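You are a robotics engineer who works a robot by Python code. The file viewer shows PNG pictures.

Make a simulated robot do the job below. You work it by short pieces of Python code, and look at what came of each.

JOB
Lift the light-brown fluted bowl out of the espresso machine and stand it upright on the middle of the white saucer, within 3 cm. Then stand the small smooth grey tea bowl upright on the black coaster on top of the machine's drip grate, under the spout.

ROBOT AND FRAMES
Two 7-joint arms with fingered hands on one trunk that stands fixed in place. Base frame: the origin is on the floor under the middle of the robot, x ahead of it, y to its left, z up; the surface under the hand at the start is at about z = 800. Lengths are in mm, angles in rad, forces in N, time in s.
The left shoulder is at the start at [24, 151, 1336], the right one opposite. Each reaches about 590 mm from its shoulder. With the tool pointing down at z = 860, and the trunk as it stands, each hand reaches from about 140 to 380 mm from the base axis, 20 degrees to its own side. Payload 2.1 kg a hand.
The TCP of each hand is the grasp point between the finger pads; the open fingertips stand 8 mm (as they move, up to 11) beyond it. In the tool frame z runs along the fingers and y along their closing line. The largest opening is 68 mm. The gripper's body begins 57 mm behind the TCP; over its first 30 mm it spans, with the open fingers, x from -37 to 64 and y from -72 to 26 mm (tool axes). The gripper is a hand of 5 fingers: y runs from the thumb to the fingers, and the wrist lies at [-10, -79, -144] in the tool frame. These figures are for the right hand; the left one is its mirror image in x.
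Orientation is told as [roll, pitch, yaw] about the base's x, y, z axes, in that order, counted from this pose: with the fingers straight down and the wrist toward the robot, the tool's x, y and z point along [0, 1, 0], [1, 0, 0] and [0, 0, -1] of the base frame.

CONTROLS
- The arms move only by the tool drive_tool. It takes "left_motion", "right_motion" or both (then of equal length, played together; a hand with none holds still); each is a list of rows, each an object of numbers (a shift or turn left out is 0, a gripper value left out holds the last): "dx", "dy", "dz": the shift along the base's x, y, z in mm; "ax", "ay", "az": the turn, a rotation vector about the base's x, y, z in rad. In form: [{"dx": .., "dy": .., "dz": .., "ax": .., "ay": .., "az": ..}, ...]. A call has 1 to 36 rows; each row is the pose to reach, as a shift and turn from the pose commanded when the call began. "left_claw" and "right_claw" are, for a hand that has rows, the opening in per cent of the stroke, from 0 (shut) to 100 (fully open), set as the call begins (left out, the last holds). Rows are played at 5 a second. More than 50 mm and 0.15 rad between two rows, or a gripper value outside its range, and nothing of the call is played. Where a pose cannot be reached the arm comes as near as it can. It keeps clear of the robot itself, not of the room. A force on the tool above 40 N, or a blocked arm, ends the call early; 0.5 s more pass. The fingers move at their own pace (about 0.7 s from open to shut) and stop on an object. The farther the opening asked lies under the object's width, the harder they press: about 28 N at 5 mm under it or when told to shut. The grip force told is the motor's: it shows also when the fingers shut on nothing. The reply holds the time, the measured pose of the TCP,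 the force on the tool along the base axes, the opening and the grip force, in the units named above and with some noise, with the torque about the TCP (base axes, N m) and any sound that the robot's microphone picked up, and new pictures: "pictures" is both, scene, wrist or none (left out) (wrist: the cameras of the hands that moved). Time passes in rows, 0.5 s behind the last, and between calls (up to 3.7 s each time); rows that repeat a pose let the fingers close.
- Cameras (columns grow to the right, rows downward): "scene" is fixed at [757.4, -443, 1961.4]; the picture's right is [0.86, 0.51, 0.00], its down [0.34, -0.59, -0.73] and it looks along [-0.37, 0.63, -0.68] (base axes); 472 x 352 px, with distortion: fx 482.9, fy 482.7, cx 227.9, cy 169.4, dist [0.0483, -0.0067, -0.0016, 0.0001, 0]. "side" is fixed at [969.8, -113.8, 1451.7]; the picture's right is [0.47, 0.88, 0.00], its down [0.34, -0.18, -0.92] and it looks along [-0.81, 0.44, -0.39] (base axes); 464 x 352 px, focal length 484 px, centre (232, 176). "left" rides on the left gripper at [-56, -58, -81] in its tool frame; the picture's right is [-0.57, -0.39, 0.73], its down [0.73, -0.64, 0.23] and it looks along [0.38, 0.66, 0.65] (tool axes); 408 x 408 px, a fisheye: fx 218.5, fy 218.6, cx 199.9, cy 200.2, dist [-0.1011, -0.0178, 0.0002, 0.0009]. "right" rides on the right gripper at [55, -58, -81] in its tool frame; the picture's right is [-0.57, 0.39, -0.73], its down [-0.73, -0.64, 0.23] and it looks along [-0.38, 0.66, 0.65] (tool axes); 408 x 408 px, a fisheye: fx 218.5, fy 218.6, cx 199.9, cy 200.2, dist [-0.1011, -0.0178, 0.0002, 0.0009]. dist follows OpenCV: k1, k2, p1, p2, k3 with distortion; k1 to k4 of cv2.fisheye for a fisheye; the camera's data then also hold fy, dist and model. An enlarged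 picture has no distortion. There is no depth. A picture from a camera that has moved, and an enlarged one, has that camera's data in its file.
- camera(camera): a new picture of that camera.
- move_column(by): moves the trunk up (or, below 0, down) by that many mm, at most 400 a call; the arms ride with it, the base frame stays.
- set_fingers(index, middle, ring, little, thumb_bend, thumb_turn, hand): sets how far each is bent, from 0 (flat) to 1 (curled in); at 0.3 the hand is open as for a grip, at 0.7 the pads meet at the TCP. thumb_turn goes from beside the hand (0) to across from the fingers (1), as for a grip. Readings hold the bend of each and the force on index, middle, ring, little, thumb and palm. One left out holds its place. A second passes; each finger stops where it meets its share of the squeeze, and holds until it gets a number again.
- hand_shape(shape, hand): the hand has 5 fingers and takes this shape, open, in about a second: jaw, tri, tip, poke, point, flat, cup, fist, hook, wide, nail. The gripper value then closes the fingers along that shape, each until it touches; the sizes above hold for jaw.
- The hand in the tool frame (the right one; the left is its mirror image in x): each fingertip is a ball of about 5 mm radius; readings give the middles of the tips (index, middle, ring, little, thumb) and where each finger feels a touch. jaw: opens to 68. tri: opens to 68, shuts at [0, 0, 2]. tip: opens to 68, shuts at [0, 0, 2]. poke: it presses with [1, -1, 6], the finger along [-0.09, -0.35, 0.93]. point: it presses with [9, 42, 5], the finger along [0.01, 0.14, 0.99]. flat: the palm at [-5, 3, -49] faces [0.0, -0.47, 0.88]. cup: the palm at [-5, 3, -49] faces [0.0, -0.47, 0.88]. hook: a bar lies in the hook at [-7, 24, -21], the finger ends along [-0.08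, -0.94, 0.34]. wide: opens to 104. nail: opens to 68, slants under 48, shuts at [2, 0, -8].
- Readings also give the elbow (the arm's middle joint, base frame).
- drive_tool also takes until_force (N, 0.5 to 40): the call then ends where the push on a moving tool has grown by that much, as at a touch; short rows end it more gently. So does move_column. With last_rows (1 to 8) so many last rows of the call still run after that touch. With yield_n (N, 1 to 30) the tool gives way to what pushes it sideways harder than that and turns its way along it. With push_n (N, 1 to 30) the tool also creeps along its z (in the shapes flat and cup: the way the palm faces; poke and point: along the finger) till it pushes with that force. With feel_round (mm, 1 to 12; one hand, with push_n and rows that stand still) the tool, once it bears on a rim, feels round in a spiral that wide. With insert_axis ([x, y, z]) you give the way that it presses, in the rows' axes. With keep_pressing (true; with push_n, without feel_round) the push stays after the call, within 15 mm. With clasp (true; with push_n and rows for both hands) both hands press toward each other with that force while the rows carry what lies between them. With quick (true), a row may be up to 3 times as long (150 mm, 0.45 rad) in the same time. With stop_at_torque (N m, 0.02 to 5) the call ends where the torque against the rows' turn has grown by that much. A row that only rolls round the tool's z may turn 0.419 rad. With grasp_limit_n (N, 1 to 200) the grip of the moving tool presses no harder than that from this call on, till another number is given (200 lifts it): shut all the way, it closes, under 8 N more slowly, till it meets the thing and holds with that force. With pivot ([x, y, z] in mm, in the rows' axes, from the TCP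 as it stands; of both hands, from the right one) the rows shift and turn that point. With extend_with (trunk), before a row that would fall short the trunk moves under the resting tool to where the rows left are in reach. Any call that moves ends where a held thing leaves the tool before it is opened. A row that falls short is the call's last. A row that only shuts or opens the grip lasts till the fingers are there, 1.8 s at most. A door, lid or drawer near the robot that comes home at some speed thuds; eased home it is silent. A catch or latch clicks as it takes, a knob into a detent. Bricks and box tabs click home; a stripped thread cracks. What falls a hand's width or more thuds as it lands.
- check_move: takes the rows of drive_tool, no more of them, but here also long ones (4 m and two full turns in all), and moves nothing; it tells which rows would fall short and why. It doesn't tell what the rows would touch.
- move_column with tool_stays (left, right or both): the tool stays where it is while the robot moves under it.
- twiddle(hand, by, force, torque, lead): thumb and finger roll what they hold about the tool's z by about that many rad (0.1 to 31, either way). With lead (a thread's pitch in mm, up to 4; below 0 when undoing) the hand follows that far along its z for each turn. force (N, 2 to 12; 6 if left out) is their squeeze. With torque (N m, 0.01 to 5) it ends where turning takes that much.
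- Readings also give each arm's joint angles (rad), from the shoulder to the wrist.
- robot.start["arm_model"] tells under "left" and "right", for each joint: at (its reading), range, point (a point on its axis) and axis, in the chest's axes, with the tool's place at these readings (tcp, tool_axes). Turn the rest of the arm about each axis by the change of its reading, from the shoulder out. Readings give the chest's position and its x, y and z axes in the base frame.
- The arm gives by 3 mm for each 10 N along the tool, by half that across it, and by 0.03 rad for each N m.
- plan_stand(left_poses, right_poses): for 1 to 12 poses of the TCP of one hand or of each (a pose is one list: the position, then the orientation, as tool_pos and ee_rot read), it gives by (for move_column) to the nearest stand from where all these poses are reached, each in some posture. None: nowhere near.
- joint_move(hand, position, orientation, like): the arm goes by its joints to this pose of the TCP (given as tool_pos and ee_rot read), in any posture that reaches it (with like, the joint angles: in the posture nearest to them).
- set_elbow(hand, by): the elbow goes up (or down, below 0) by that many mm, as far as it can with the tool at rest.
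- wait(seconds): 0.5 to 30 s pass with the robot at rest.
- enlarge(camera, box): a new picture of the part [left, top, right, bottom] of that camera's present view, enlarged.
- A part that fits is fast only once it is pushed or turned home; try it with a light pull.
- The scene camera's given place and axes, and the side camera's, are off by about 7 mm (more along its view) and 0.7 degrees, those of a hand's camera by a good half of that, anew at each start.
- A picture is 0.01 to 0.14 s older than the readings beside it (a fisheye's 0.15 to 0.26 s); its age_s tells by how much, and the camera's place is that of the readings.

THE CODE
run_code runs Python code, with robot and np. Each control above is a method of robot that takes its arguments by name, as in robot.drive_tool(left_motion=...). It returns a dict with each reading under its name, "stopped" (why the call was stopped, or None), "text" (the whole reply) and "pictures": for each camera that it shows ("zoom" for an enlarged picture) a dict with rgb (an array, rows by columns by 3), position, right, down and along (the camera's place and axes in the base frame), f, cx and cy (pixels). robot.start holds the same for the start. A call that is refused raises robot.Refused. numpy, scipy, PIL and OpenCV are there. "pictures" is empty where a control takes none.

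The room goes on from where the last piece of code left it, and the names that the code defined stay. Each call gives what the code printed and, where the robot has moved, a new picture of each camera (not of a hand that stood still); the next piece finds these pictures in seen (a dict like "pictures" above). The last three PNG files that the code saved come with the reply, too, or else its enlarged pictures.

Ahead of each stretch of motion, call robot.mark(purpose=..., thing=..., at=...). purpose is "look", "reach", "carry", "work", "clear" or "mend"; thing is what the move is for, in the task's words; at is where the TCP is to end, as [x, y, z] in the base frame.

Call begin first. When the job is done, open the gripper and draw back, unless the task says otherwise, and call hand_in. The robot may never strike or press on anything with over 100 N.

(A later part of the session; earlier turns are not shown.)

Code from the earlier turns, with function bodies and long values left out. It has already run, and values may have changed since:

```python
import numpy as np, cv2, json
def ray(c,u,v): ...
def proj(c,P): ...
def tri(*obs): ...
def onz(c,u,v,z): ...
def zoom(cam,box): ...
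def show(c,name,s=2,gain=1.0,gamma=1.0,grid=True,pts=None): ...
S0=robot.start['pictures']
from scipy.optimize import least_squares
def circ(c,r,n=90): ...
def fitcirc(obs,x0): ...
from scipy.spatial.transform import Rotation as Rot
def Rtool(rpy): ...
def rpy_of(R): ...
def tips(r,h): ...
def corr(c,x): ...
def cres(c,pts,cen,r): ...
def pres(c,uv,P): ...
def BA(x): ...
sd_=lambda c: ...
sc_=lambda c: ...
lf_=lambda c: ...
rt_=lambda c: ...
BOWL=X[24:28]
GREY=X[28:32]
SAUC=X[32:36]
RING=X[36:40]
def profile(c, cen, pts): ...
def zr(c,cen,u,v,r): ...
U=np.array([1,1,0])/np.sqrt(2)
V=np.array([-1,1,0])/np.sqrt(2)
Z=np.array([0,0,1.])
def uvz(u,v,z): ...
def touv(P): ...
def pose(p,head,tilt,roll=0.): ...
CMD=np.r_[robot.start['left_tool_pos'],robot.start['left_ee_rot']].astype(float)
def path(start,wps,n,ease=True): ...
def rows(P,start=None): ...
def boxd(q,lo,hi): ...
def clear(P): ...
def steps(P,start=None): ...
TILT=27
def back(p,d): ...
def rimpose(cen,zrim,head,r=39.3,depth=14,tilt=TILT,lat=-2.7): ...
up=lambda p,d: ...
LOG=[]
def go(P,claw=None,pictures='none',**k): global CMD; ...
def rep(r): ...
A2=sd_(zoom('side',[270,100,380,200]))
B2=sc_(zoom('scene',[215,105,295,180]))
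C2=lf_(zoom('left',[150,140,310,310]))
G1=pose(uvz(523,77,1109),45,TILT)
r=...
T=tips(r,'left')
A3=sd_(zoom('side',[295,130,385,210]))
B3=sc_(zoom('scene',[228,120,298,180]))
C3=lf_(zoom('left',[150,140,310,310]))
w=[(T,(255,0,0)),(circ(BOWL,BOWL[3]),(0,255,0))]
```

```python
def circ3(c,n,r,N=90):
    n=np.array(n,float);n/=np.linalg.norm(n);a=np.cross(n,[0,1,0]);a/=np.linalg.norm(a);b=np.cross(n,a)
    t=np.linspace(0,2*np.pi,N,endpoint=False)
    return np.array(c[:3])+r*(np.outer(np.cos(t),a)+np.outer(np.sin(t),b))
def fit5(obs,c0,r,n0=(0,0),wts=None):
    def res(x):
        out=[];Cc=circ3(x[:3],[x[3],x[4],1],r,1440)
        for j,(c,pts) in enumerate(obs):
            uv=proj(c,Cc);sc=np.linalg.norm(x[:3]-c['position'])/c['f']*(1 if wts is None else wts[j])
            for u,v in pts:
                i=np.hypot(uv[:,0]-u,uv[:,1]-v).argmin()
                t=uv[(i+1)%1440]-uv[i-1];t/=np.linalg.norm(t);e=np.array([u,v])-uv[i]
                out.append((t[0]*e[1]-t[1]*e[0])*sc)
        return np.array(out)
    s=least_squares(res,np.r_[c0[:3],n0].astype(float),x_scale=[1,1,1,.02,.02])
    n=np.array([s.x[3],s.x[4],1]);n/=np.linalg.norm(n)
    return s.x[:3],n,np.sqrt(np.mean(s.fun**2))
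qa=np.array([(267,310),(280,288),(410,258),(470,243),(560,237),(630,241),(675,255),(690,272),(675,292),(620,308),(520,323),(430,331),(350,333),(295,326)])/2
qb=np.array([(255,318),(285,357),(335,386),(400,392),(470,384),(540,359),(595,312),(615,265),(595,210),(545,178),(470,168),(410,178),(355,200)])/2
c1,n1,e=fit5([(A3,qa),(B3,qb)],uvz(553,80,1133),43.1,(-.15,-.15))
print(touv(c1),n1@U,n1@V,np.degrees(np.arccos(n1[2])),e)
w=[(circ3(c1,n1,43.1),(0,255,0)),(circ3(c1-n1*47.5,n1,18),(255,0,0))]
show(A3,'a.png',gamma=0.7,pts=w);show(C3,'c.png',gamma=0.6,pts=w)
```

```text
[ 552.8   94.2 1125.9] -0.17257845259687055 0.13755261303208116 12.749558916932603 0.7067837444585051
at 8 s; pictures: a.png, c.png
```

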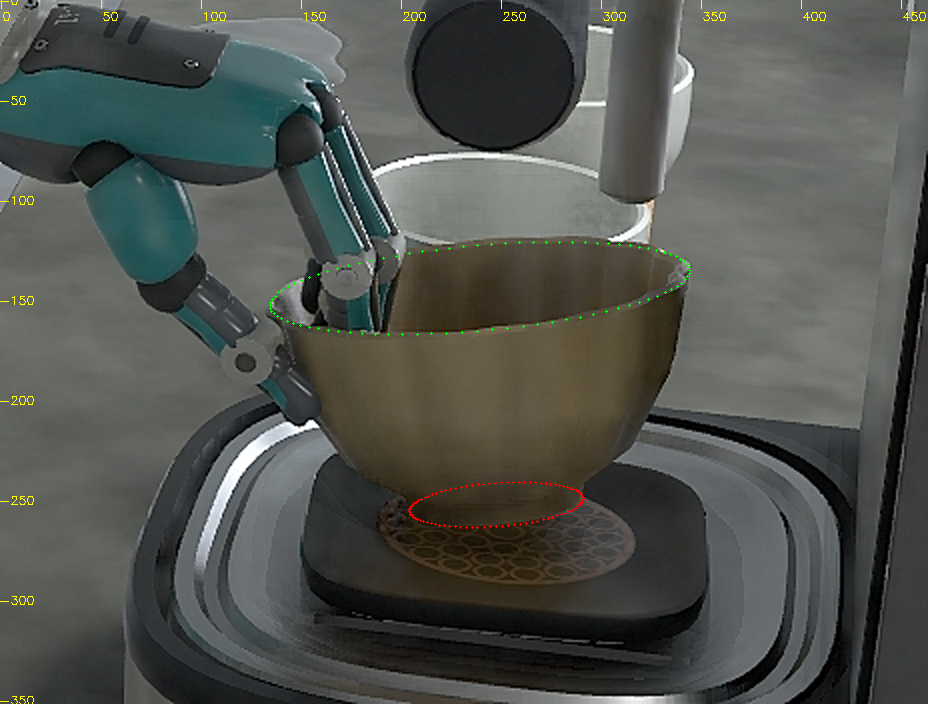

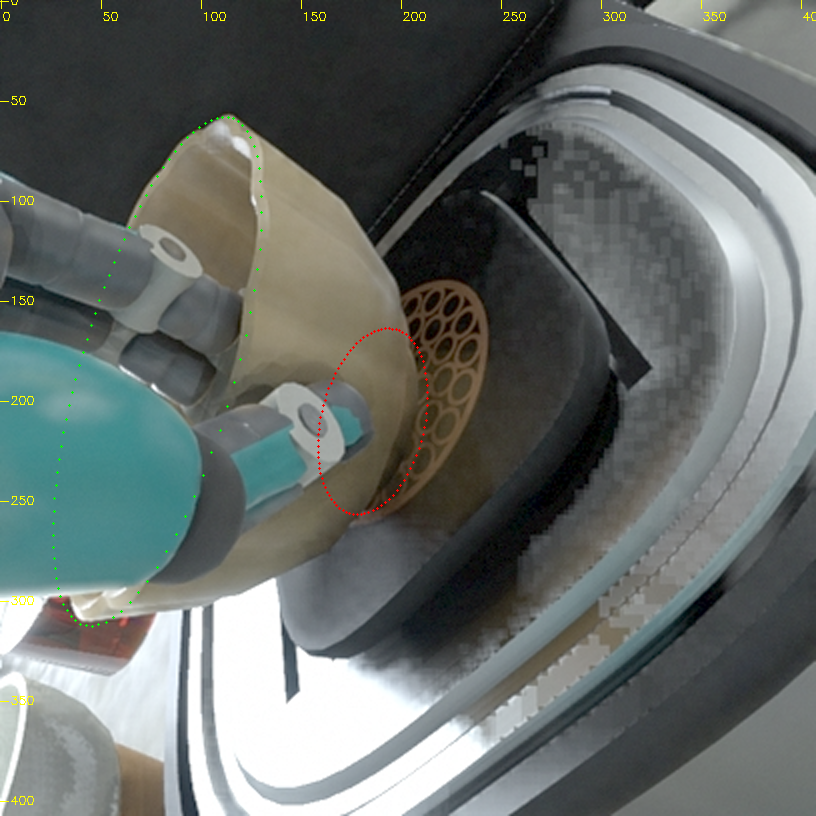

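```python
def meas(r):return np.r_[r['left_tool_pos'],r['left_ee_rot']].astype(float)
m=meas(r);Rm=Rtool(m[3:]);cT=Rm.T@(c1-m[:3]);nT=Rm.T@n1;print(cT,nT)
def level(head,nT,tilt=TILT):
    R=Rtool(pose([0,0,0],head,tilt)[3:]);n=R@nT;ax=np.cross(n,Z);s=np.linalg.norm(ax)
    return Rot.from_rotvec(ax/s*np.arctan2(s,n[2])).as_matrix()@R
def place(cen,zrim,head,cT,nT):
    R=level(head,nT);return np.r_[np.array([cen[0],cen[1],zrim])-R@cT,rpy_of(R)]
for h in (0,10,20):
    S1=place(SAUC,1026+47.5,h,cT,nT);print(h,S1[:3].round(1),np.degrees(S1[3:]).round(1),touv(S1),robot.check_move(left_motion=rows([pose(uvz(495,20,1130),38,TILT),up(S1,25),S1]))['text'].split('\n')[0],clear([up(S1,25),S1]))
robot.mark(purpose='carry',thing='light-brown fluted bowl',at=place(SAUC,1073.5,10,cT,nT)[:3].round(0).tolist())
P=path(CMD,[pose(uvz(522,77,1121),45,TILT),pose(uvz(506,72,1130),44,TILT-2)],6)
r=go(P);rep(r)
```

```text
[20.37343396 33.291075   -2.017355  ] [ 0.14152918  0.28826444 -0.94703385]
0 [ 479.   305.9 1059.1] [  8.5 -16.8  -3.2] [ 555.  -122.4 1059.1] every row is in reach {'head': 31.0, 'porta': 64.0, 'handle': 32.0, 'tray': 56.0, 'wand': 182.0, 'column': 104.0, 'counter': 19.0}
10 [ 482.6  300.7 1059.1] [  8.5 -16.8   6.8] [ 553.9 -128.7 1059.1] every row is in reach {'head': 51.0, 'porta': 90.0, 'handle': 42.0, 'tray': 66.0, 'wand': 208.0, 'column': 117.0, 'counter': 19.0}
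20 [ 487.1  296.2 1059.1] [  8.5 -16.8  16.8] [ 553.9 -135.  1059.1] every row is in reach {'head': 73.0, 'porta': 116.0, 'handle': 46.0, 'tray': 75.0, 'wand': 234.0, 'column': 124.0, 'counter': 19.0}
t: 9.5
left_tool_pos: [306.6, 408.6, 1130.1]
left_ee_rot: [0.001, -0.437, 0.768]
left_wrist_force: [-1.0, 0.1, -1.0]
left_ft_torque: [-0.05, 0.0, 0.0]
left_opening: 0.3
left_gripper_force: 20.2
left_shape: jaw
left_bend: [0.67, 0.71, 0.72, 0.72, 0.74, 0.98]
left_finger forces: [14.9, 3.2, 2.2, 0.9, 21.1, 0.0]
left_fingertips: [[-3.9, 7.1, 3.3], [6.9, 1.3, 2.2], [18.2, -0.5, 0.0], [27.2, 1.9, -8.5], [-3.0, -2.2, 1.6]]
left_touch: [[-5.1, 5.3, 3.9], [5.9, -1.2, 2.1], [17.6, -2.6, -0.8], [27.5, -1.8, -9.0], [-1.1, -1.2, 1.9]]
left_joint angles: [-0.147, 0.55, 0.497, 2.016, 0.044, -1.119, 0.6]
left_elbow: [16.7, 274.0, 1153.8]
left joints allow a turn about the tool's z of: [4.014, -3.665]
trunk travel left (down, up): [-575.0, 329.0]
chest position: [8.3, 2.9, 1335.0]
chest axes: [[0.9998, 0.0, -0.0213], [0.0, 1.0, -0.0018], [0.0213, 0.0018, 0.9998]]
at 9 s; pictures: scene, left, side
```

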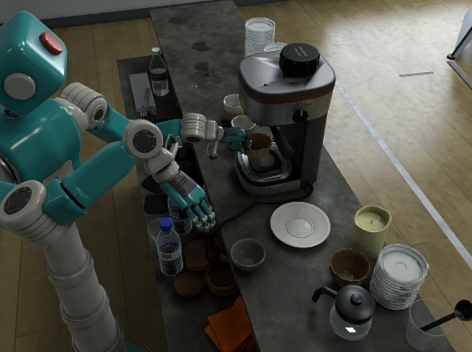

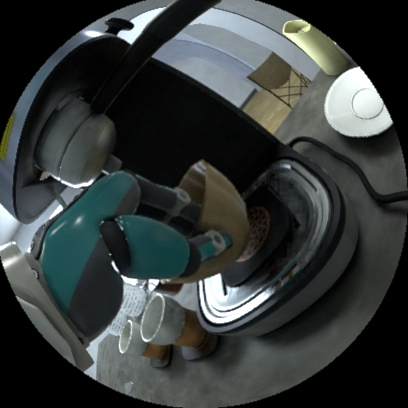

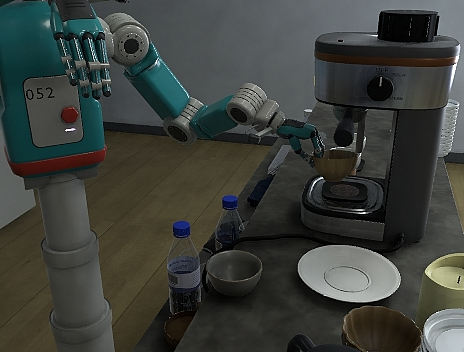

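```python
m=meas(r);Rm=Rtool(m[3:]);cp=m[:3]+Rm@cT;npd=Rm@nT
A4=sd_(zoom('side',[290,125,380,205]));B4=sc_(zoom('scene',[225,115,295,175]));C4=lf_(zoom('left',[150,140,310,310]))
w=[(circ3(cp,npd,43.1),(0,255,0)),(circ3(cp-npd*47.5,npd,18),(255,0,0))]
show(A4,'a.png',gamma=0.7,pts=w);show(B4,'b.png',gamma=0.7,pts=w);show(C4,'c.png',gamma=0.6,pts=w)
```

```text
at 9 s; pictures: a.png, b.png, c.png
```

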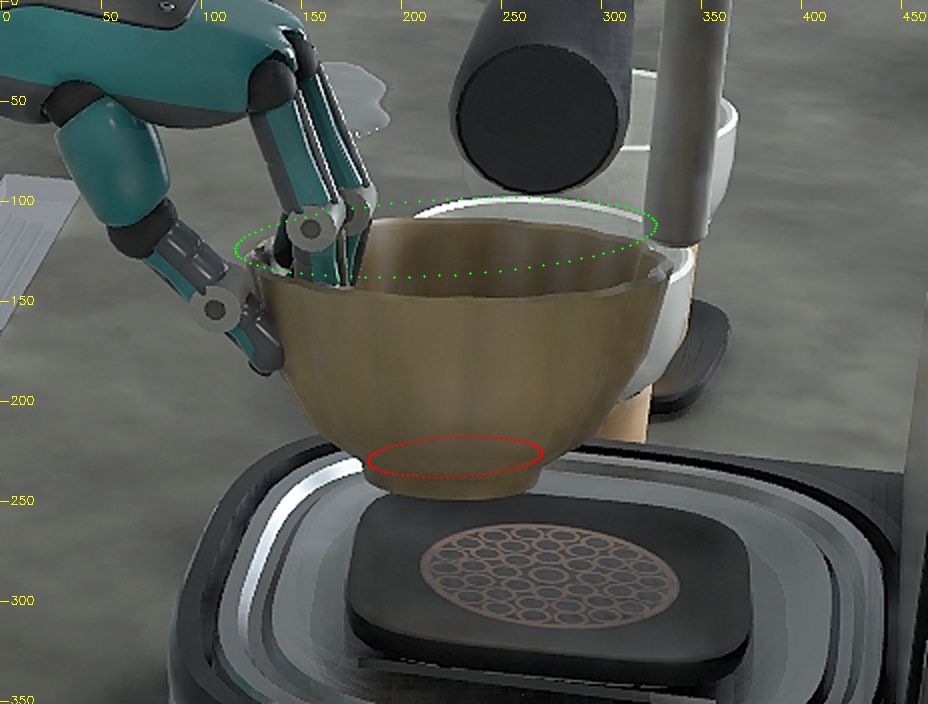

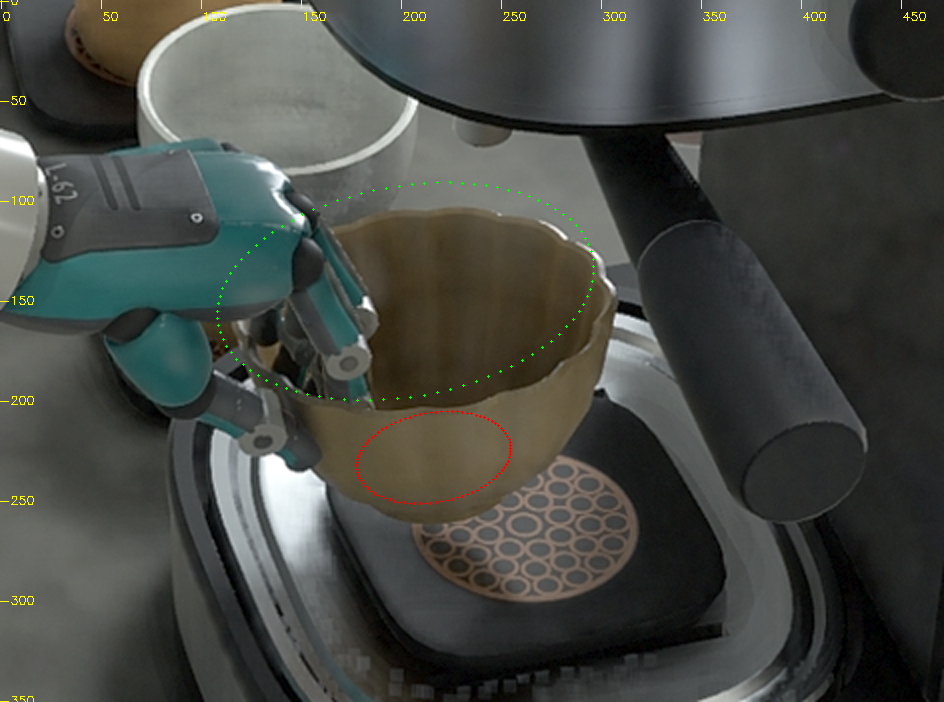

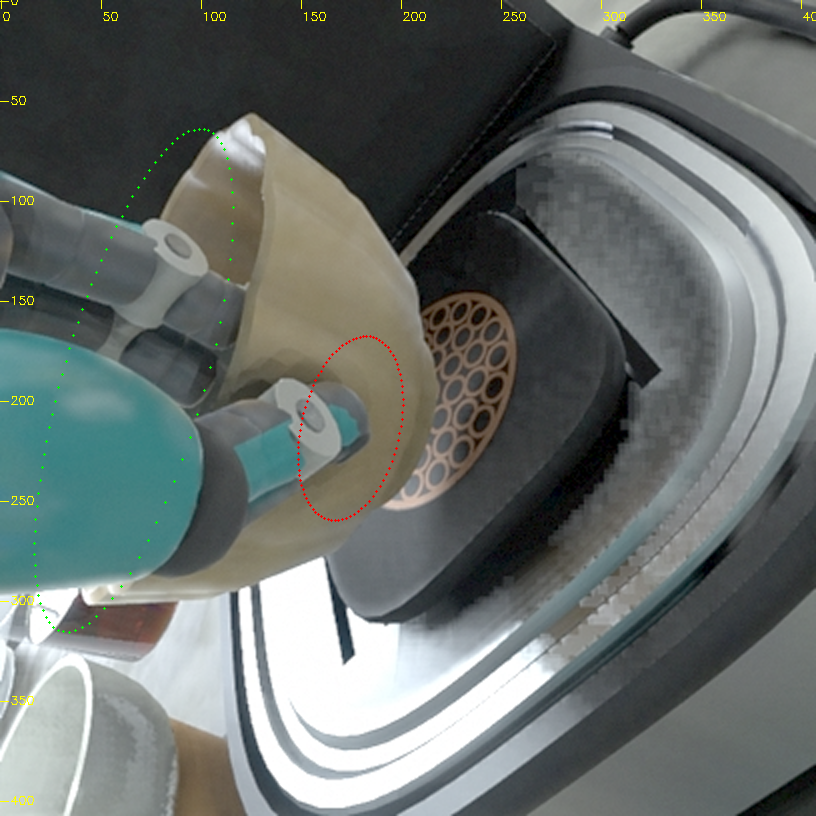

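```python
qa=np.array([(247,258),(265,278),(310,288),(400,297),(500,301),(590,298),(650,285),(672,268),(650,248),(580,229),(490,220),(400,219)])/2
qb=np.array([(235,335),(262,372),(320,404),(390,410),(460,404),(535,383),(590,342),(615,295),(595,255),(540,220),(460,208),(400,213),(345,228)])/2
c2,n2,e=fit5([(A4,qa),(B4,qb)],cp,43.1,(-.05,0.05))
print(touv(c2),n2@U,n2@V,np.degrees(np.arccos(n2[2])),e)
cT=Rm.T@(c2-m[:3]);nT=Rm.T@n2;print(cT,nT)
CORK,e=tri((A4,549/2,575/2),(B4,524/2,525/2));print('coaster',CORK,touv(CORK),e)
w=[(circ3(c2,n2,43.1),(0,255,0)),(circ3(c2-n2*47.5,n2,18),(255,0,0)),(circ(CORK,26),(0,255,255))]
show(A4,'a.png',gamma=0.7,pts=w);show(C4,'c.png',gamma=0.6,pts=w)
```

```text
[ 539.1   89.1 1141.9] -0.06488769522234569 0.1521904811395985 9.5231403835301 0.5781718167840546
[17.58954208 34.9925085   3.37205363] [ 0.15196062  0.35621091 -0.92196624]
coaster [ 341.4  456.1 1076.4] [ 563.9   81.1 1076.4] [np.float64(0.1), np.float64(0.1)]
at 9 s; pictures: a.png, c.png
```

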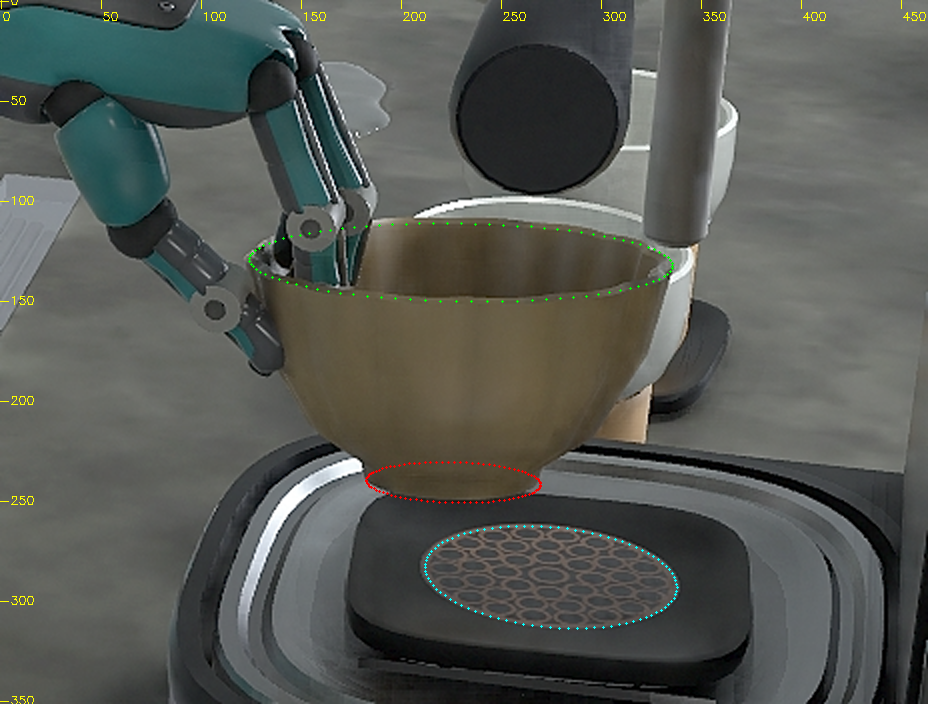

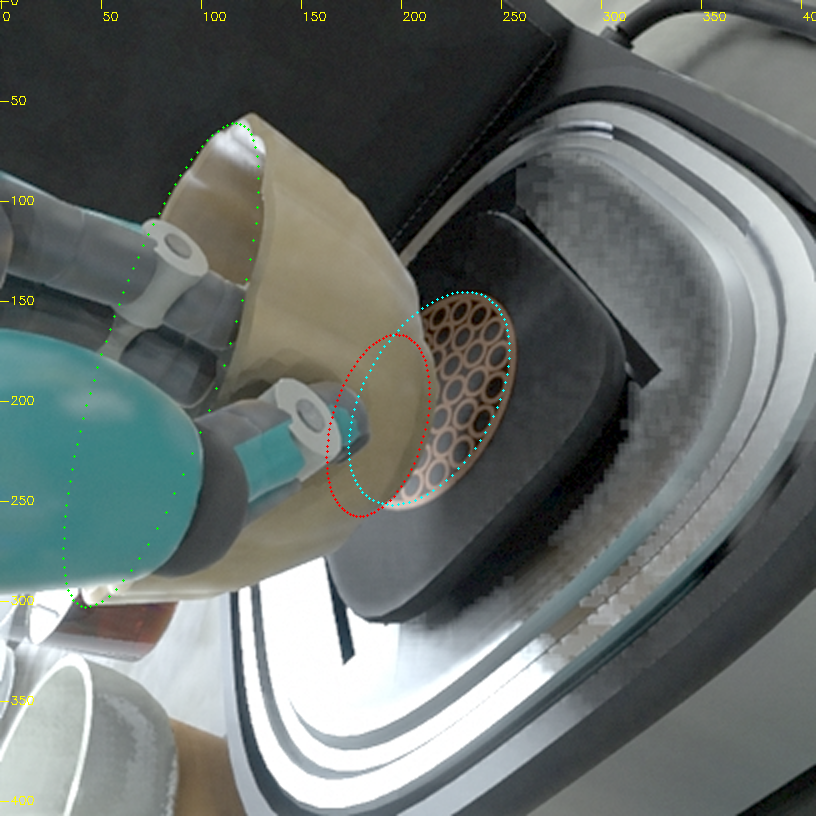

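```python
S1=place(SAUC,1026+47,15,cT,nT);print(S1[:3].round(1),np.degrees(S1[3:]).round(1),touv(S1))
H1=up(S1,14)
P=path(CMD,[pose(uvz(490,35,1133),38,23,4),pose(uvz(496,-55,1128),25,21,8),np.r_[uvz(535,-120,1103),S1[3:]],H1],16)
print(clear(P),steps(P))
print(np.array([touv(p[:3]+Rtool(p[3:])@(cT-47*nT)) for p in P]))
ck=robot.check_move(left_motion=rows(P))['text'];print(ck)
if ck.startswith('every row'):
    robot.mark(purpose='carry',thing='light-brown fluted bowl',at=S1[:3].round(0).tolist())
    r=go(P);rep(r);print(H1)
```

```text
[ 481.7  300.1 1061. ] [  9.4 -20.9  11.2] [ 552.8 -128.5 1061. ]
{'head': 49.0, 'porta': 26.0, 'handle': 27.0, 'tray': 43.0, 'wand': 61.0, 'column': 89.0, 'counter': 32.0} (np.float64(21.6), np.float64(0.075))
[[ 539.5   76.9 1095.9]
 [ 535.    68.7 1096.7]
 [ 530.1   57.4 1097.6]
 [ 525.9   43.6 1097.9]
 [ 523.3   26.4 1097.6]
 [ 522.6    5.6 1096.7]
 [ 524.4  -17.  1095.4]
 [ 529.   -39.  1093.8]
 [ 536.1  -58.3 1091.8]
 [ 544.7  -78.  1088.2]
 [ 553.9  -96.6 1082.9]
 [ 562.9 -111.7 1076.3]
 [ 571.1 -122.3 1069.1]
 [ 578.9 -128.  1059.1]
 [ 585.8 -130.6 1047.5]
 [ 590.1 -131.9 1040. ]]
every row is in reach
left fingertips at the last pose, as now bent (base frame): [[491.0, 297.0, 1074.0], [483.0, 306.0, 1074.0], [478.0, 316.0, 1077.0], [474.0, 323.0, 1088.0], [482.0, 296.0, 1073.0]]
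t: 13.1
left_tool_pos: [483.0, 299.9, 1072.9]
left_ee_rot: [0.16, -0.363, 0.194]
left_wrist_force: [-1.3, 0.6, -1.4]
left_ft_torque: [0.03, 0.05, 0.0]
left_opening: 0.3
left_gripper_force: 19.5
left_shape: jaw
left_bend: [0.67, 0.71, 0.72, 0.72, 0.74, 0.97]
left_finger forces: [15.9, 2.3, 2.6, 1.1, 21.4, 0.1]
left_fingertips: [[-3.9, 7.1, 3.3], [6.9, 1.3, 2.2], [18.2, -0.5, 0.0], [27.2, 1.9, -8.5], [-3.0, -2.2, 1.6]]
left_touch: [[-4.4, 4.3, 2.3], [5.8, -2.0, 1.8], [17.1, -1.9, -0.3], [27.6, -1.4, -8.8], [-1.2, -1.1, 1.9]]
left_joint angles: [0.606, 0.442, -0.173, 1.119, 0.073, -0.714, 0.284]
left_elbow: [155.4, 239.2, 1181.2]
left joints allow a turn about the tool's z of: [0.873, -1.047]
trunk travel left (down, up): [-575.0, 329.0]
chest position: [10.7, 1.1, 1333.6]
chest axes: [[0.9997, -0.0001, -0.0226], [0.0, 1.0, -0.0014], [0.0226, 0.0014, 0.9997]]
[ 4.81727612e+02  3.00066116e+02  1.07497129e+03  1.63353648e-01
 -3.64209664e-01  1.95311370e-01]
at 13 s; pictures: scene, left, side
```

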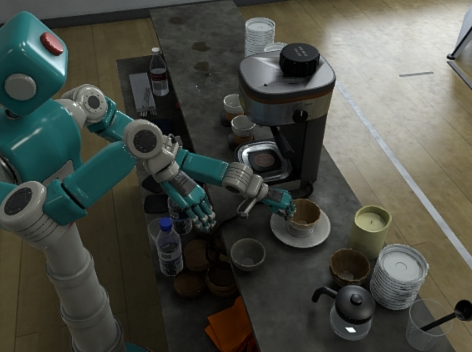

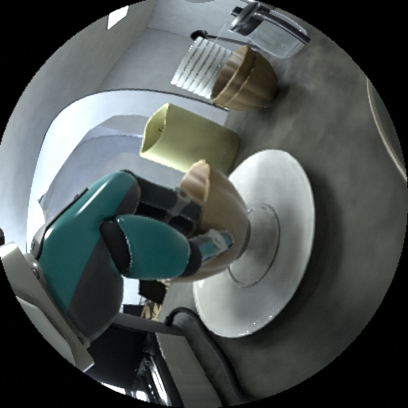

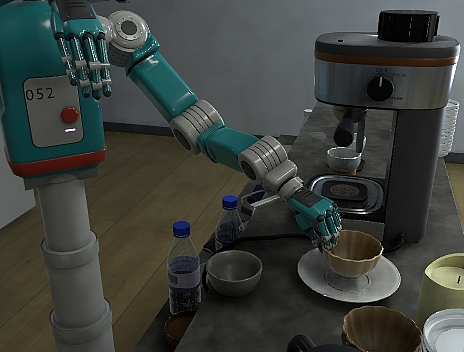

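```python
m=meas(r);Rm=Rtool(m[3:]);cp=m[:3]+Rm@cT;npd=Rm@nT;print(cp,npd)
A5=sd_(zoom('side',[295,215,410,305]));B5=sc_(zoom('scene',[262,190,340,252]));C5=lf_(zoom('left',[160,140,330,340]))
w=[(circ3(cp,npd,43.1),(0,255,0)),(circ3(cp-npd*47,npd,18),(255,0,0)),(circ(RING,34.1),(0,0,255))]
show(A5,'a.png',gamma=0.8,pts=w);show(B5,'b.png',gamma=0.8,pts=w);show(C5,'c.png',gamma=0.7,pts=w)
```

```text
[ 511.83082884  323.80877397 1084.83282124] [5.84677954e-04 3.30844228e-03 9.99994356e-01]
at 13 s; pictures: a.png, b.png, c.png
```

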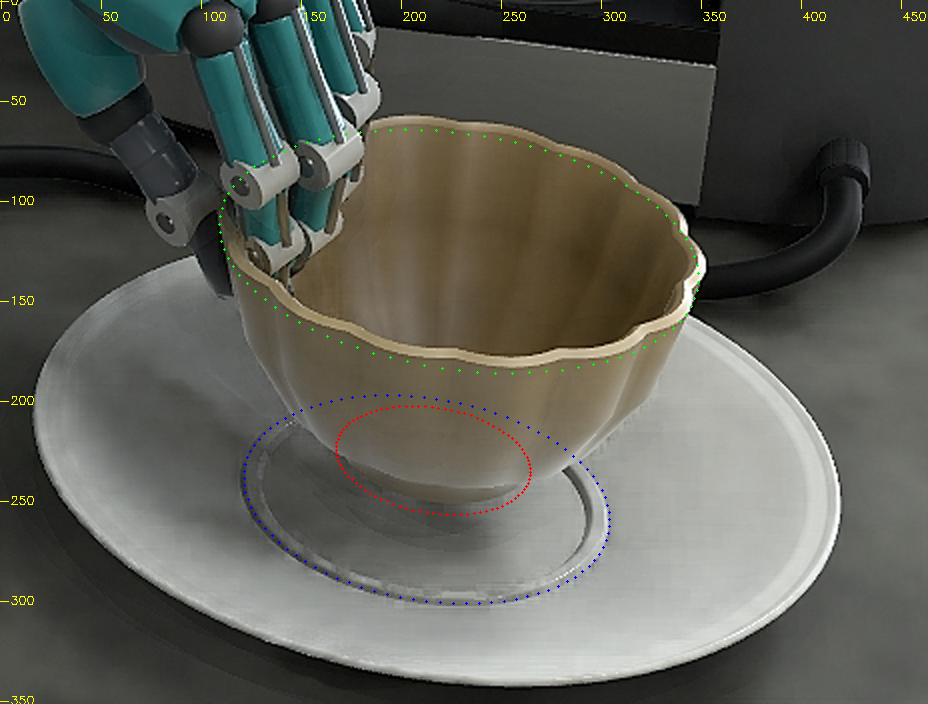

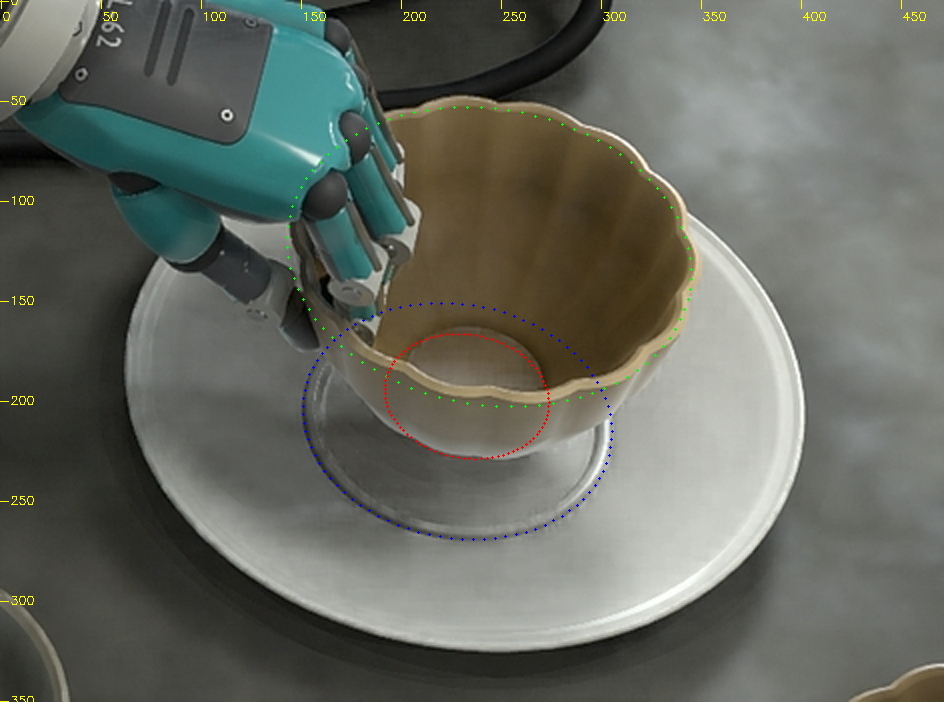

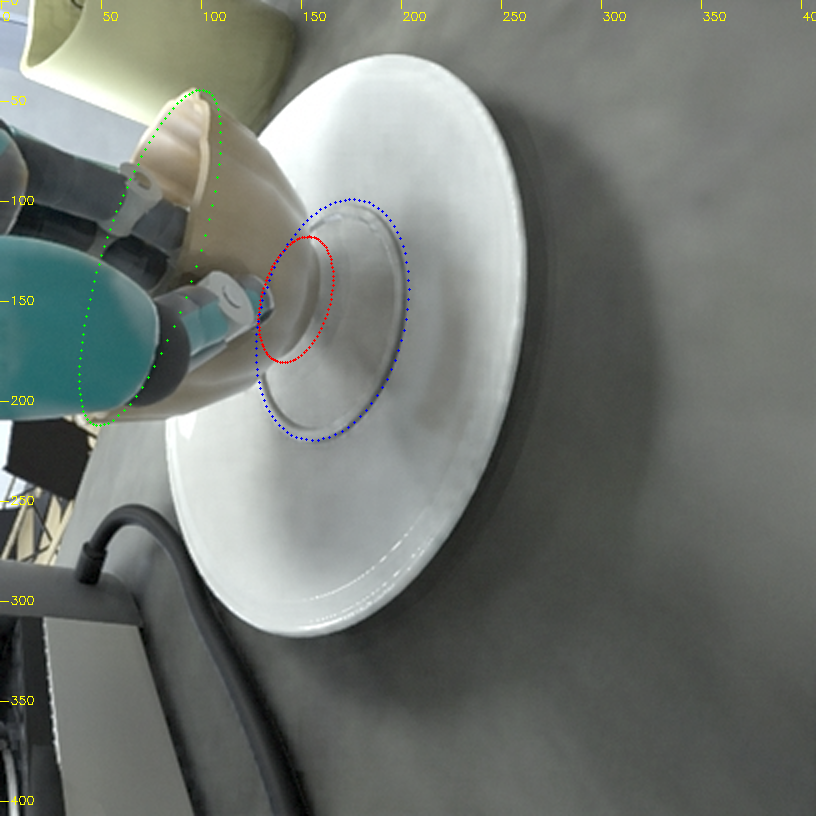

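```python
qa=np.array([(224,235),(255,275),(310,318),(400,354),(500,367),(590,357),(665,328),(705,270),(685,215),(620,170),(530,131),(420,116),(375,120)])/2
qb=np.array([(305,295),(345,342),(400,374),(470,396),(545,403),(620,380),(675,333),(700,270),(685,205),(640,158),(560,112),(465,97),(405,112)])/2
c3,n3,e=fit5([(A5,qa),(B5,qb)],cp,43.4)
print(c3,n3,e,'foot',c3-n3*47)
foot=c3-n3*47
d=np.r_[RING[:2]-foot[:2],0];print(d)
d=np.clip(d,-4,4)
T1=CMD.copy();T1[:3]+=d+[0,0,-7]
T2=T1.copy();T2[2]-=14
P=np.vstack([path(CMD,[T1],2,ease=False),path(T1,[T2],7,ease=False)])
r=go(P,until_force=2.0);rep(r)
```

```text
[ 513.23827067  323.51698962 1087.67689851] [ 0.00258252 -0.00328005  0.99999129] 0.4183737259153497 foot [ 513.1168922   323.67115212 1040.67730808]
[-2.91491036  0.49972561  0.        ]
STOPPED stopped in row 8 (left hand): the force on the tool changed by as much as was asked; the commanded pose now lies on the row's line, as far along as the tool got
t: 15.2
left_tool_pos: [480.5, 298.4, 1060.2]
left_ee_rot: [0.161, -0.362, 0.193]
left_wrist_force: [-0.1, 0.4, -0.8]
left_ft_torque: [0.03, 0.02, 0.04]
left_opening: 0.3
left_gripper_force: 19.9
left_shape: jaw
left_bend: [0.67, 0.71, 0.72, 0.73, 0.74, 0.97]
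left_finger forces: [16.2, 1.6, 2.6, 1.6, 21.3, 0.0]
left_fingertips: [[-3.9, 7.1, 3.3], [7.0, 1.4, 3.3], [17.9, -1.0, -0.2], [27.5, -0.1, -9.2], [-3.0, -2.2, 1.6]]
left_touch: [[-4.1, 5.0, 2.7], [5.9, -2.1, 1.7], [17.0, -2.4, -1.7], [28.1, -1.7, -8.9], [-2.0, -1.0, 2.2]]
left_joint angles: [0.588, 0.426, -0.169, 1.082, 0.051, -0.663, 0.298]
left_elbow: [152.1, 239.3, 1180.5]
left joints allow a turn about the tool's z of: [0.873, -1.047]
trunk travel left (down, up): [-574.0, 330.0]
chest position: [10.6, 1.1, 1333.6]
chest axes: [[0.9997, 0.0, -0.0225], [0.0, 1.0, -0.0013], [0.0225, 0.0013, 0.9997]]
stopped in row 8 (left hand): the force on the tool changed by as much as was asked; the commanded pose now lies on the row's line, as far along as the tool got
at 15 s; pictures: scene, left, side
```

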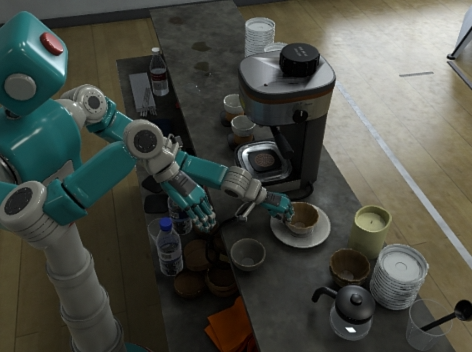

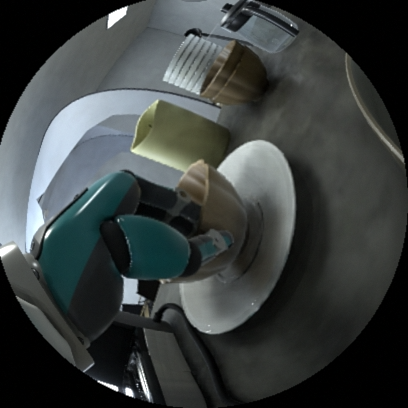

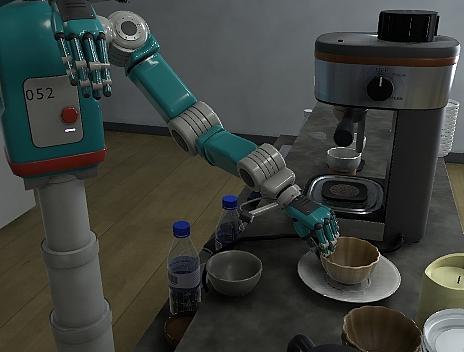

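```python
cp=c3+(np.array(r['left_tool_pos'])-m[:3]);print(cp)
A6=sd_(zoom('side',[310,225,395,300]));C6=lf_(zoom('left',[170,150,310,320]))
w=[(circ(cp,43.4),(0,255,0)),(circ(cp-Z*47,18),(255,0,0)),(circ(RING,34.1),(0,0,255))]
show(A6,'a.png',gamma=0.8,pts=w);show(C6,'c.png',gamma=0.7)
```

```text
[ 510.73827067  322.01698962 1074.97689851]
at 15 s; pictures: a.png, c.png
```

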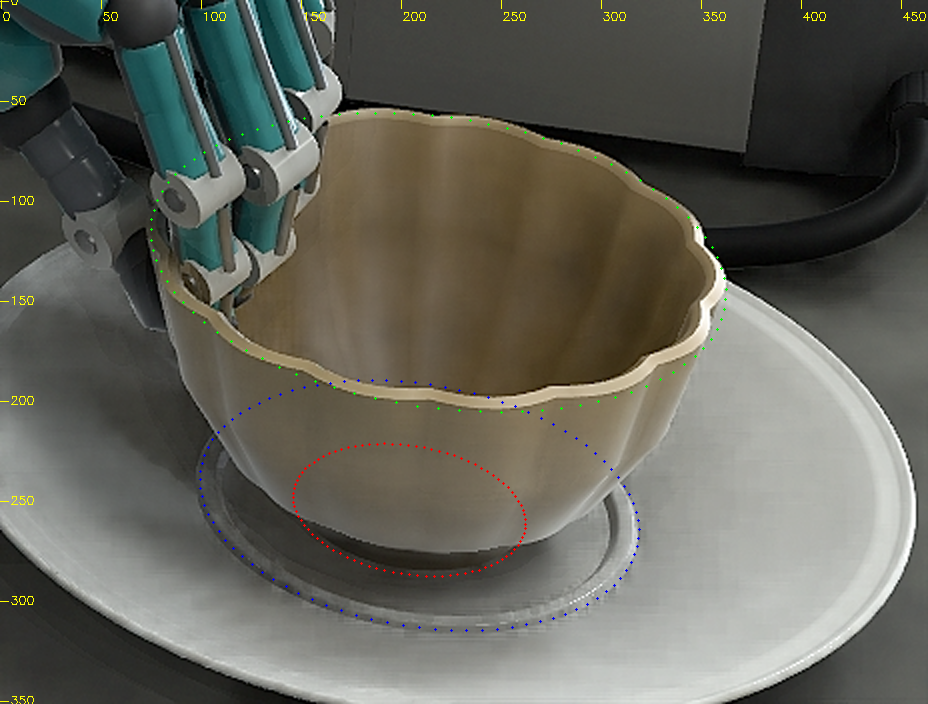

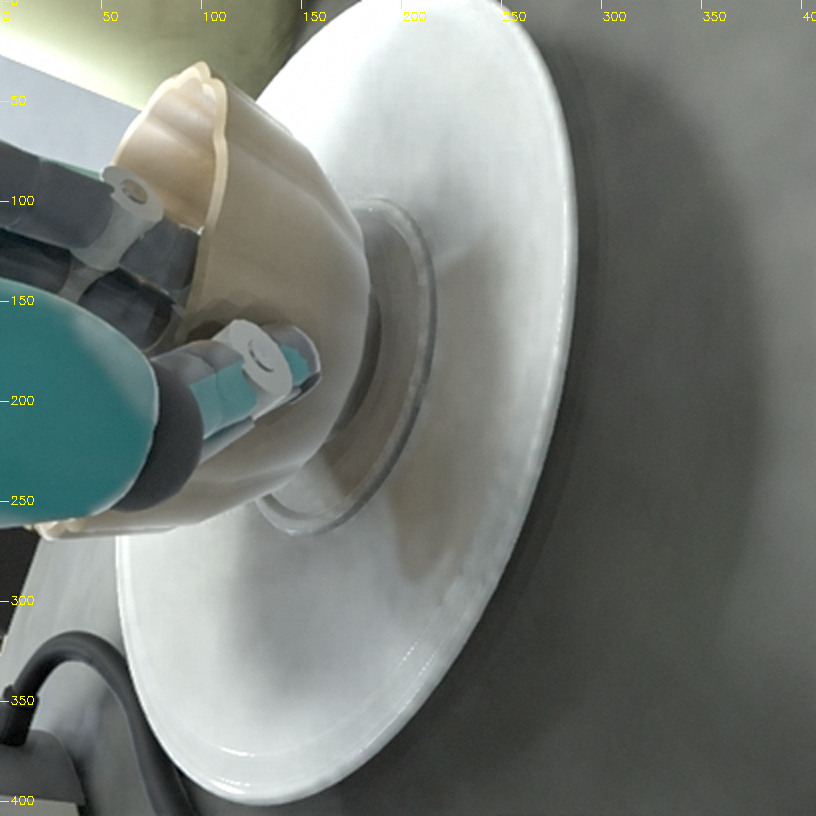

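```python
dep=cT@nT;rad=cT-dep*nT;radd=rad/np.linalg.norm(rad)
cG=nT*13+radd*35.3;nG=nT.copy()
G2=place(GREY,1065,8,cG,nG);PRE2=back(G2,38)
print(G2[:3].round(1),np.degrees(G2[3:]).round(1),PRE2[:3].round(1))
OUT=back(CMD,36)
P1_=np.vstack([[CMD,CMD],path(CMD,[OUT],4)])
mid=(OUT+PRE2)/2+np.array([0,0,14,0,0,0])
P2_=path(OUT,[mid,PRE2],9)
ck=robot.check_move(left_motion=rows(np.vstack([P1_,P2_,[G2]])))['text'];print(ck,clear(np.vstack([P1_,P2_,[G2]])))
if ck.startswith('every row'):
    robot.mark(purpose='clear',thing='light-brown fluted bowl',at=OUT[:3].round(0).tolist())
    r=go(P1_,claw=48);print(r['left_tool_pos'],r['left_finger forces'],r['left_wrist_force'],r['left_opening'])
    if not r['stopped'] and max(r['left_finger forces'])<1:
        robot.mark(purpose='reach',thing='small smooth grey tea bowl',at=G2[:3].round(0).tolist())
        r=go(P2_);rep(r)
```

```text
[ 418.1  146.5 1052. ] [  9.4 -20.9   4.2] [ 405.3  139.4 1087. ]
every row is in reach
left fingertips at the last pose, as now bent (base frame): [[426.0, 144.0, 1051.0], [419.0, 155.0, 1050.0], [414.0, 165.0, 1054.0], [411.0, 172.0, 1064.0], [417.0, 144.0, 1050.0]] {'head': 69.0, 'porta': 109.0, 'handle': 40.0, 'tray': 66.0, 'wand': 219.0, 'column': 123.0, 'counter': 18.0}
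[467.8, 291.9, 1093.9] [0.0, 0.0, 0.1, 0.1, 0.1, 0.0] [0.2, -0.1, 0.1] 31.7
t: 20.0
left_tool_pos: [404.4, 139.3, 1087.7]
left_ee_rot: [0.164, -0.367, 0.076]
left_wrist_force: [0.6, 0.9, 0.0]
left_ft_torque: [0.02, 0.02, -0.03]
left_opening: 31.7
left_gripper_force: 0.0
left_shape: jaw
left_bend: [0.5, 0.51, 0.51, 0.51, 0.5, 1.0]
left_finger forces: [0.0, 0.0, 0.0, 0.1, 0.0, 0.0]
left_fingertips: [[-3.8, 21.1, 3.1], [7.2, 21.5, 2.8], [18.0, 21.0, 0.0], [28.3, 22.4, -7.3], [-0.5, -22.1, 2.7]]
left_joint angles: [0.25, 0.204, -0.337, 1.871, -0.307, -1.164, 0.461]
left_elbow: [95.3, 185.5, 1130.3]
left joints allow a turn about the tool's z of: [3.84, -1.047]
trunk travel left (down, up): [-574.0, 330.0]
chest position: [10.6, 1.2, 1335.0]
chest axes: [[0.9998, 0.0, -0.0219], [0.0, 1.0, -0.0006], [0.0219, 0.0006, 0.9998]]
at 20 s; pictures: scene, left, side
```

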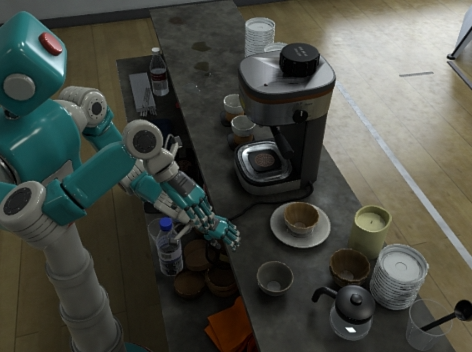

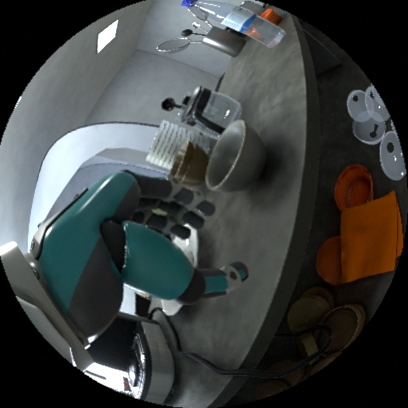

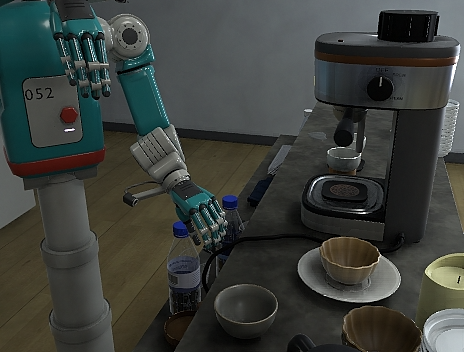

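```python
D7=sd_(zoom('side',[205,275,290,345]));E7=sc_(zoom('scene',[245,250,305,302]));F7=lf_(zoom('left',[190,105,280,205]))
show(D7,'a.png',gamma=0.7);show(E7,'b.png',gamma=0.7);show(F7,'c.png',gamma=0.7)
print(onz(sd_(S0['side']),246,303,1065),onz(sc_(S0['scene']),275,275,1065))
for q in LOG[-2:]:print([l for l in q['text'].split('\n') if 'sound' in l or 'heard' in l],q['stopped'])
```

```text
[ 530.5  138.2 1065. ] [ 529.1  140.9 1065. ]
[] None
[] None
at 20 s; pictures: a.png, b.png, c.png
```

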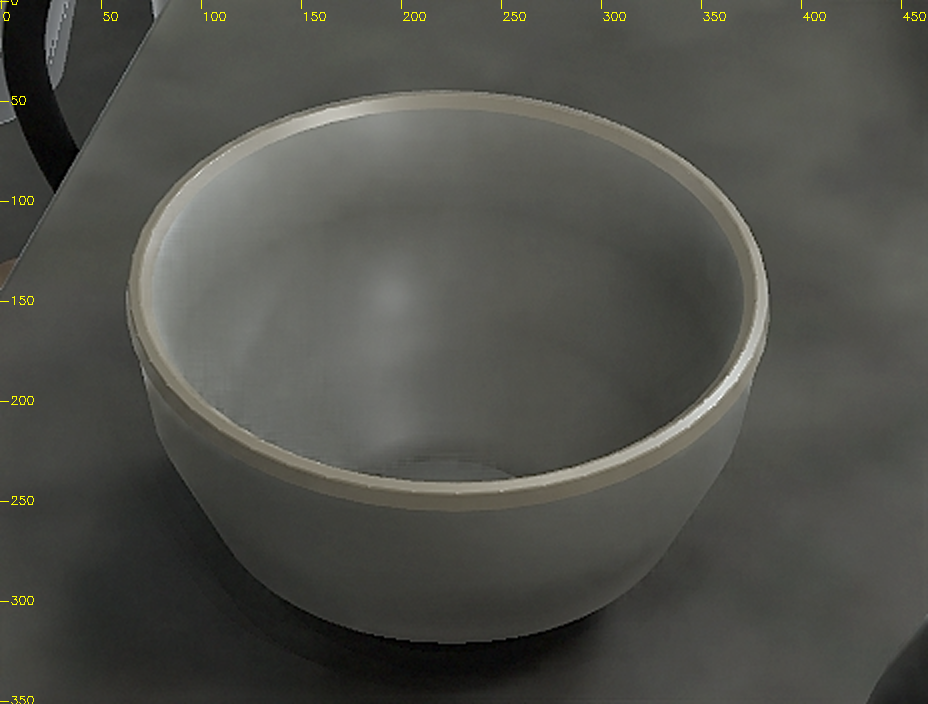

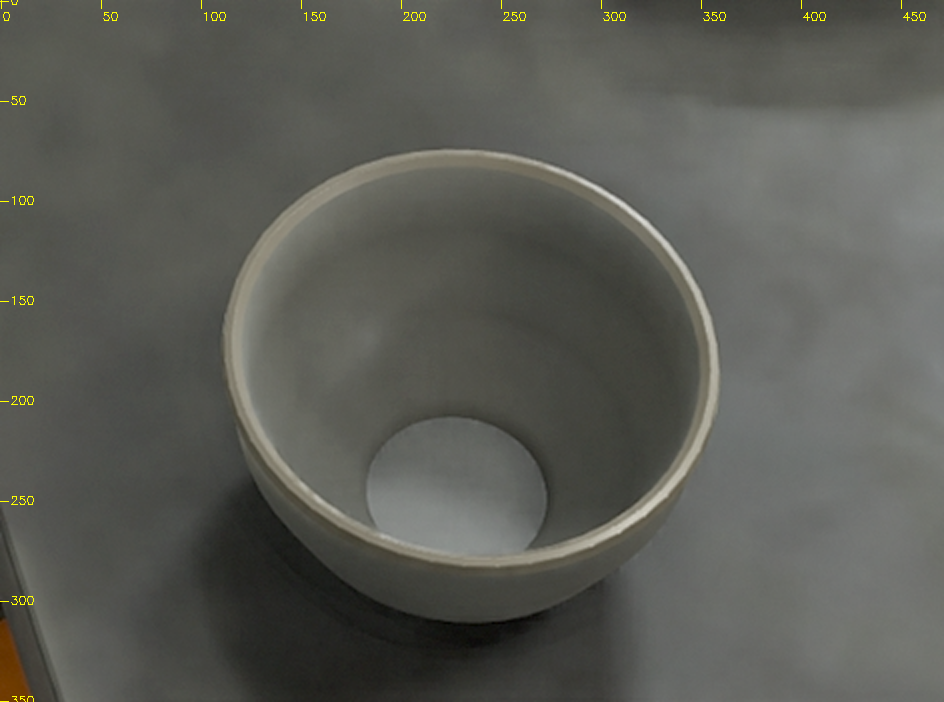

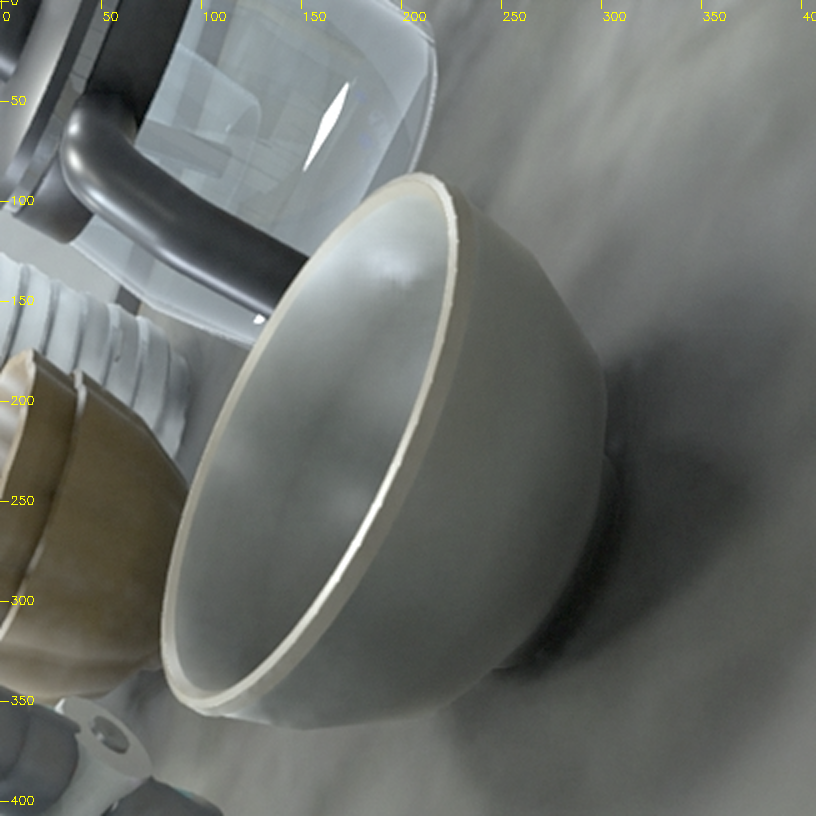

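```python
pd7=np.array([(128,290),(150,225),(210,160),(320,108),(440,91),(560,106),(660,150),(735,215),(768,295),(745,370),(680,435),(570,480),(450,494),(330,479),(220,430),(155,365)])/2
pe7=np.array([(223,345),(240,265),(290,200),(370,161),(455,149),(560,168),(645,220),(700,290),(719,375),(700,455),(645,520),(560,560),(480,568),(380,548),(295,495),(243,425)])/2
pf7=np.array([(162,640),(175,550),(215,430),(280,295),(350,210),(415,173),(452,195),(458,260),(435,375),(390,490),(335,585),(270,672),(210,714),(175,695)])/2
print(fitcirc([(D7,pd7),(E7,pe7)],[530,140,1065,40]))
GREY2,e=fitcirc([(D7,pd7),(E7,pe7),(F7,pf7)],[530,140,1065,40]);print(GREY2,e)
print('teapot spout tip',tri((sc_(S0['scene']),315,299),(rt_(S0['right']),97,131)),'lid knob',tri((sc_(S0['scene']),356,298),(rt_(S0['right']),134,101)))
for h in(-10,0,8):
    g=place(GREY2,1065,h,cG,nG);print(h,g[:3].round(1),robot.check_move(left_motion=rows([back(g,38),g,up(g,40)]))['text'].split('\n')[0])
```

```text
(array([ 530.1,  138.2, 1064.8,   40.2]), np.float64(0.31))
[ 529.8  138.6 1064.3   40.3] 0.34
teapot spout tip (array([ 625.1,  143.7, 1042.3]), [np.float64(0.1), np.float64(0.1)]) lid knob (array([ 704. ,  145.1, 1107.1]), [np.float64(0.9), np.float64(0.9)])
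-10 [ 495.7  129.6 1052. ] every row is in reach
0 [ 497.7  123.8 1052. ] every row is in reach
8 [ 500.1  119.5 1052. ] every row is in reach
at 20 s; pictures: scene, side
```

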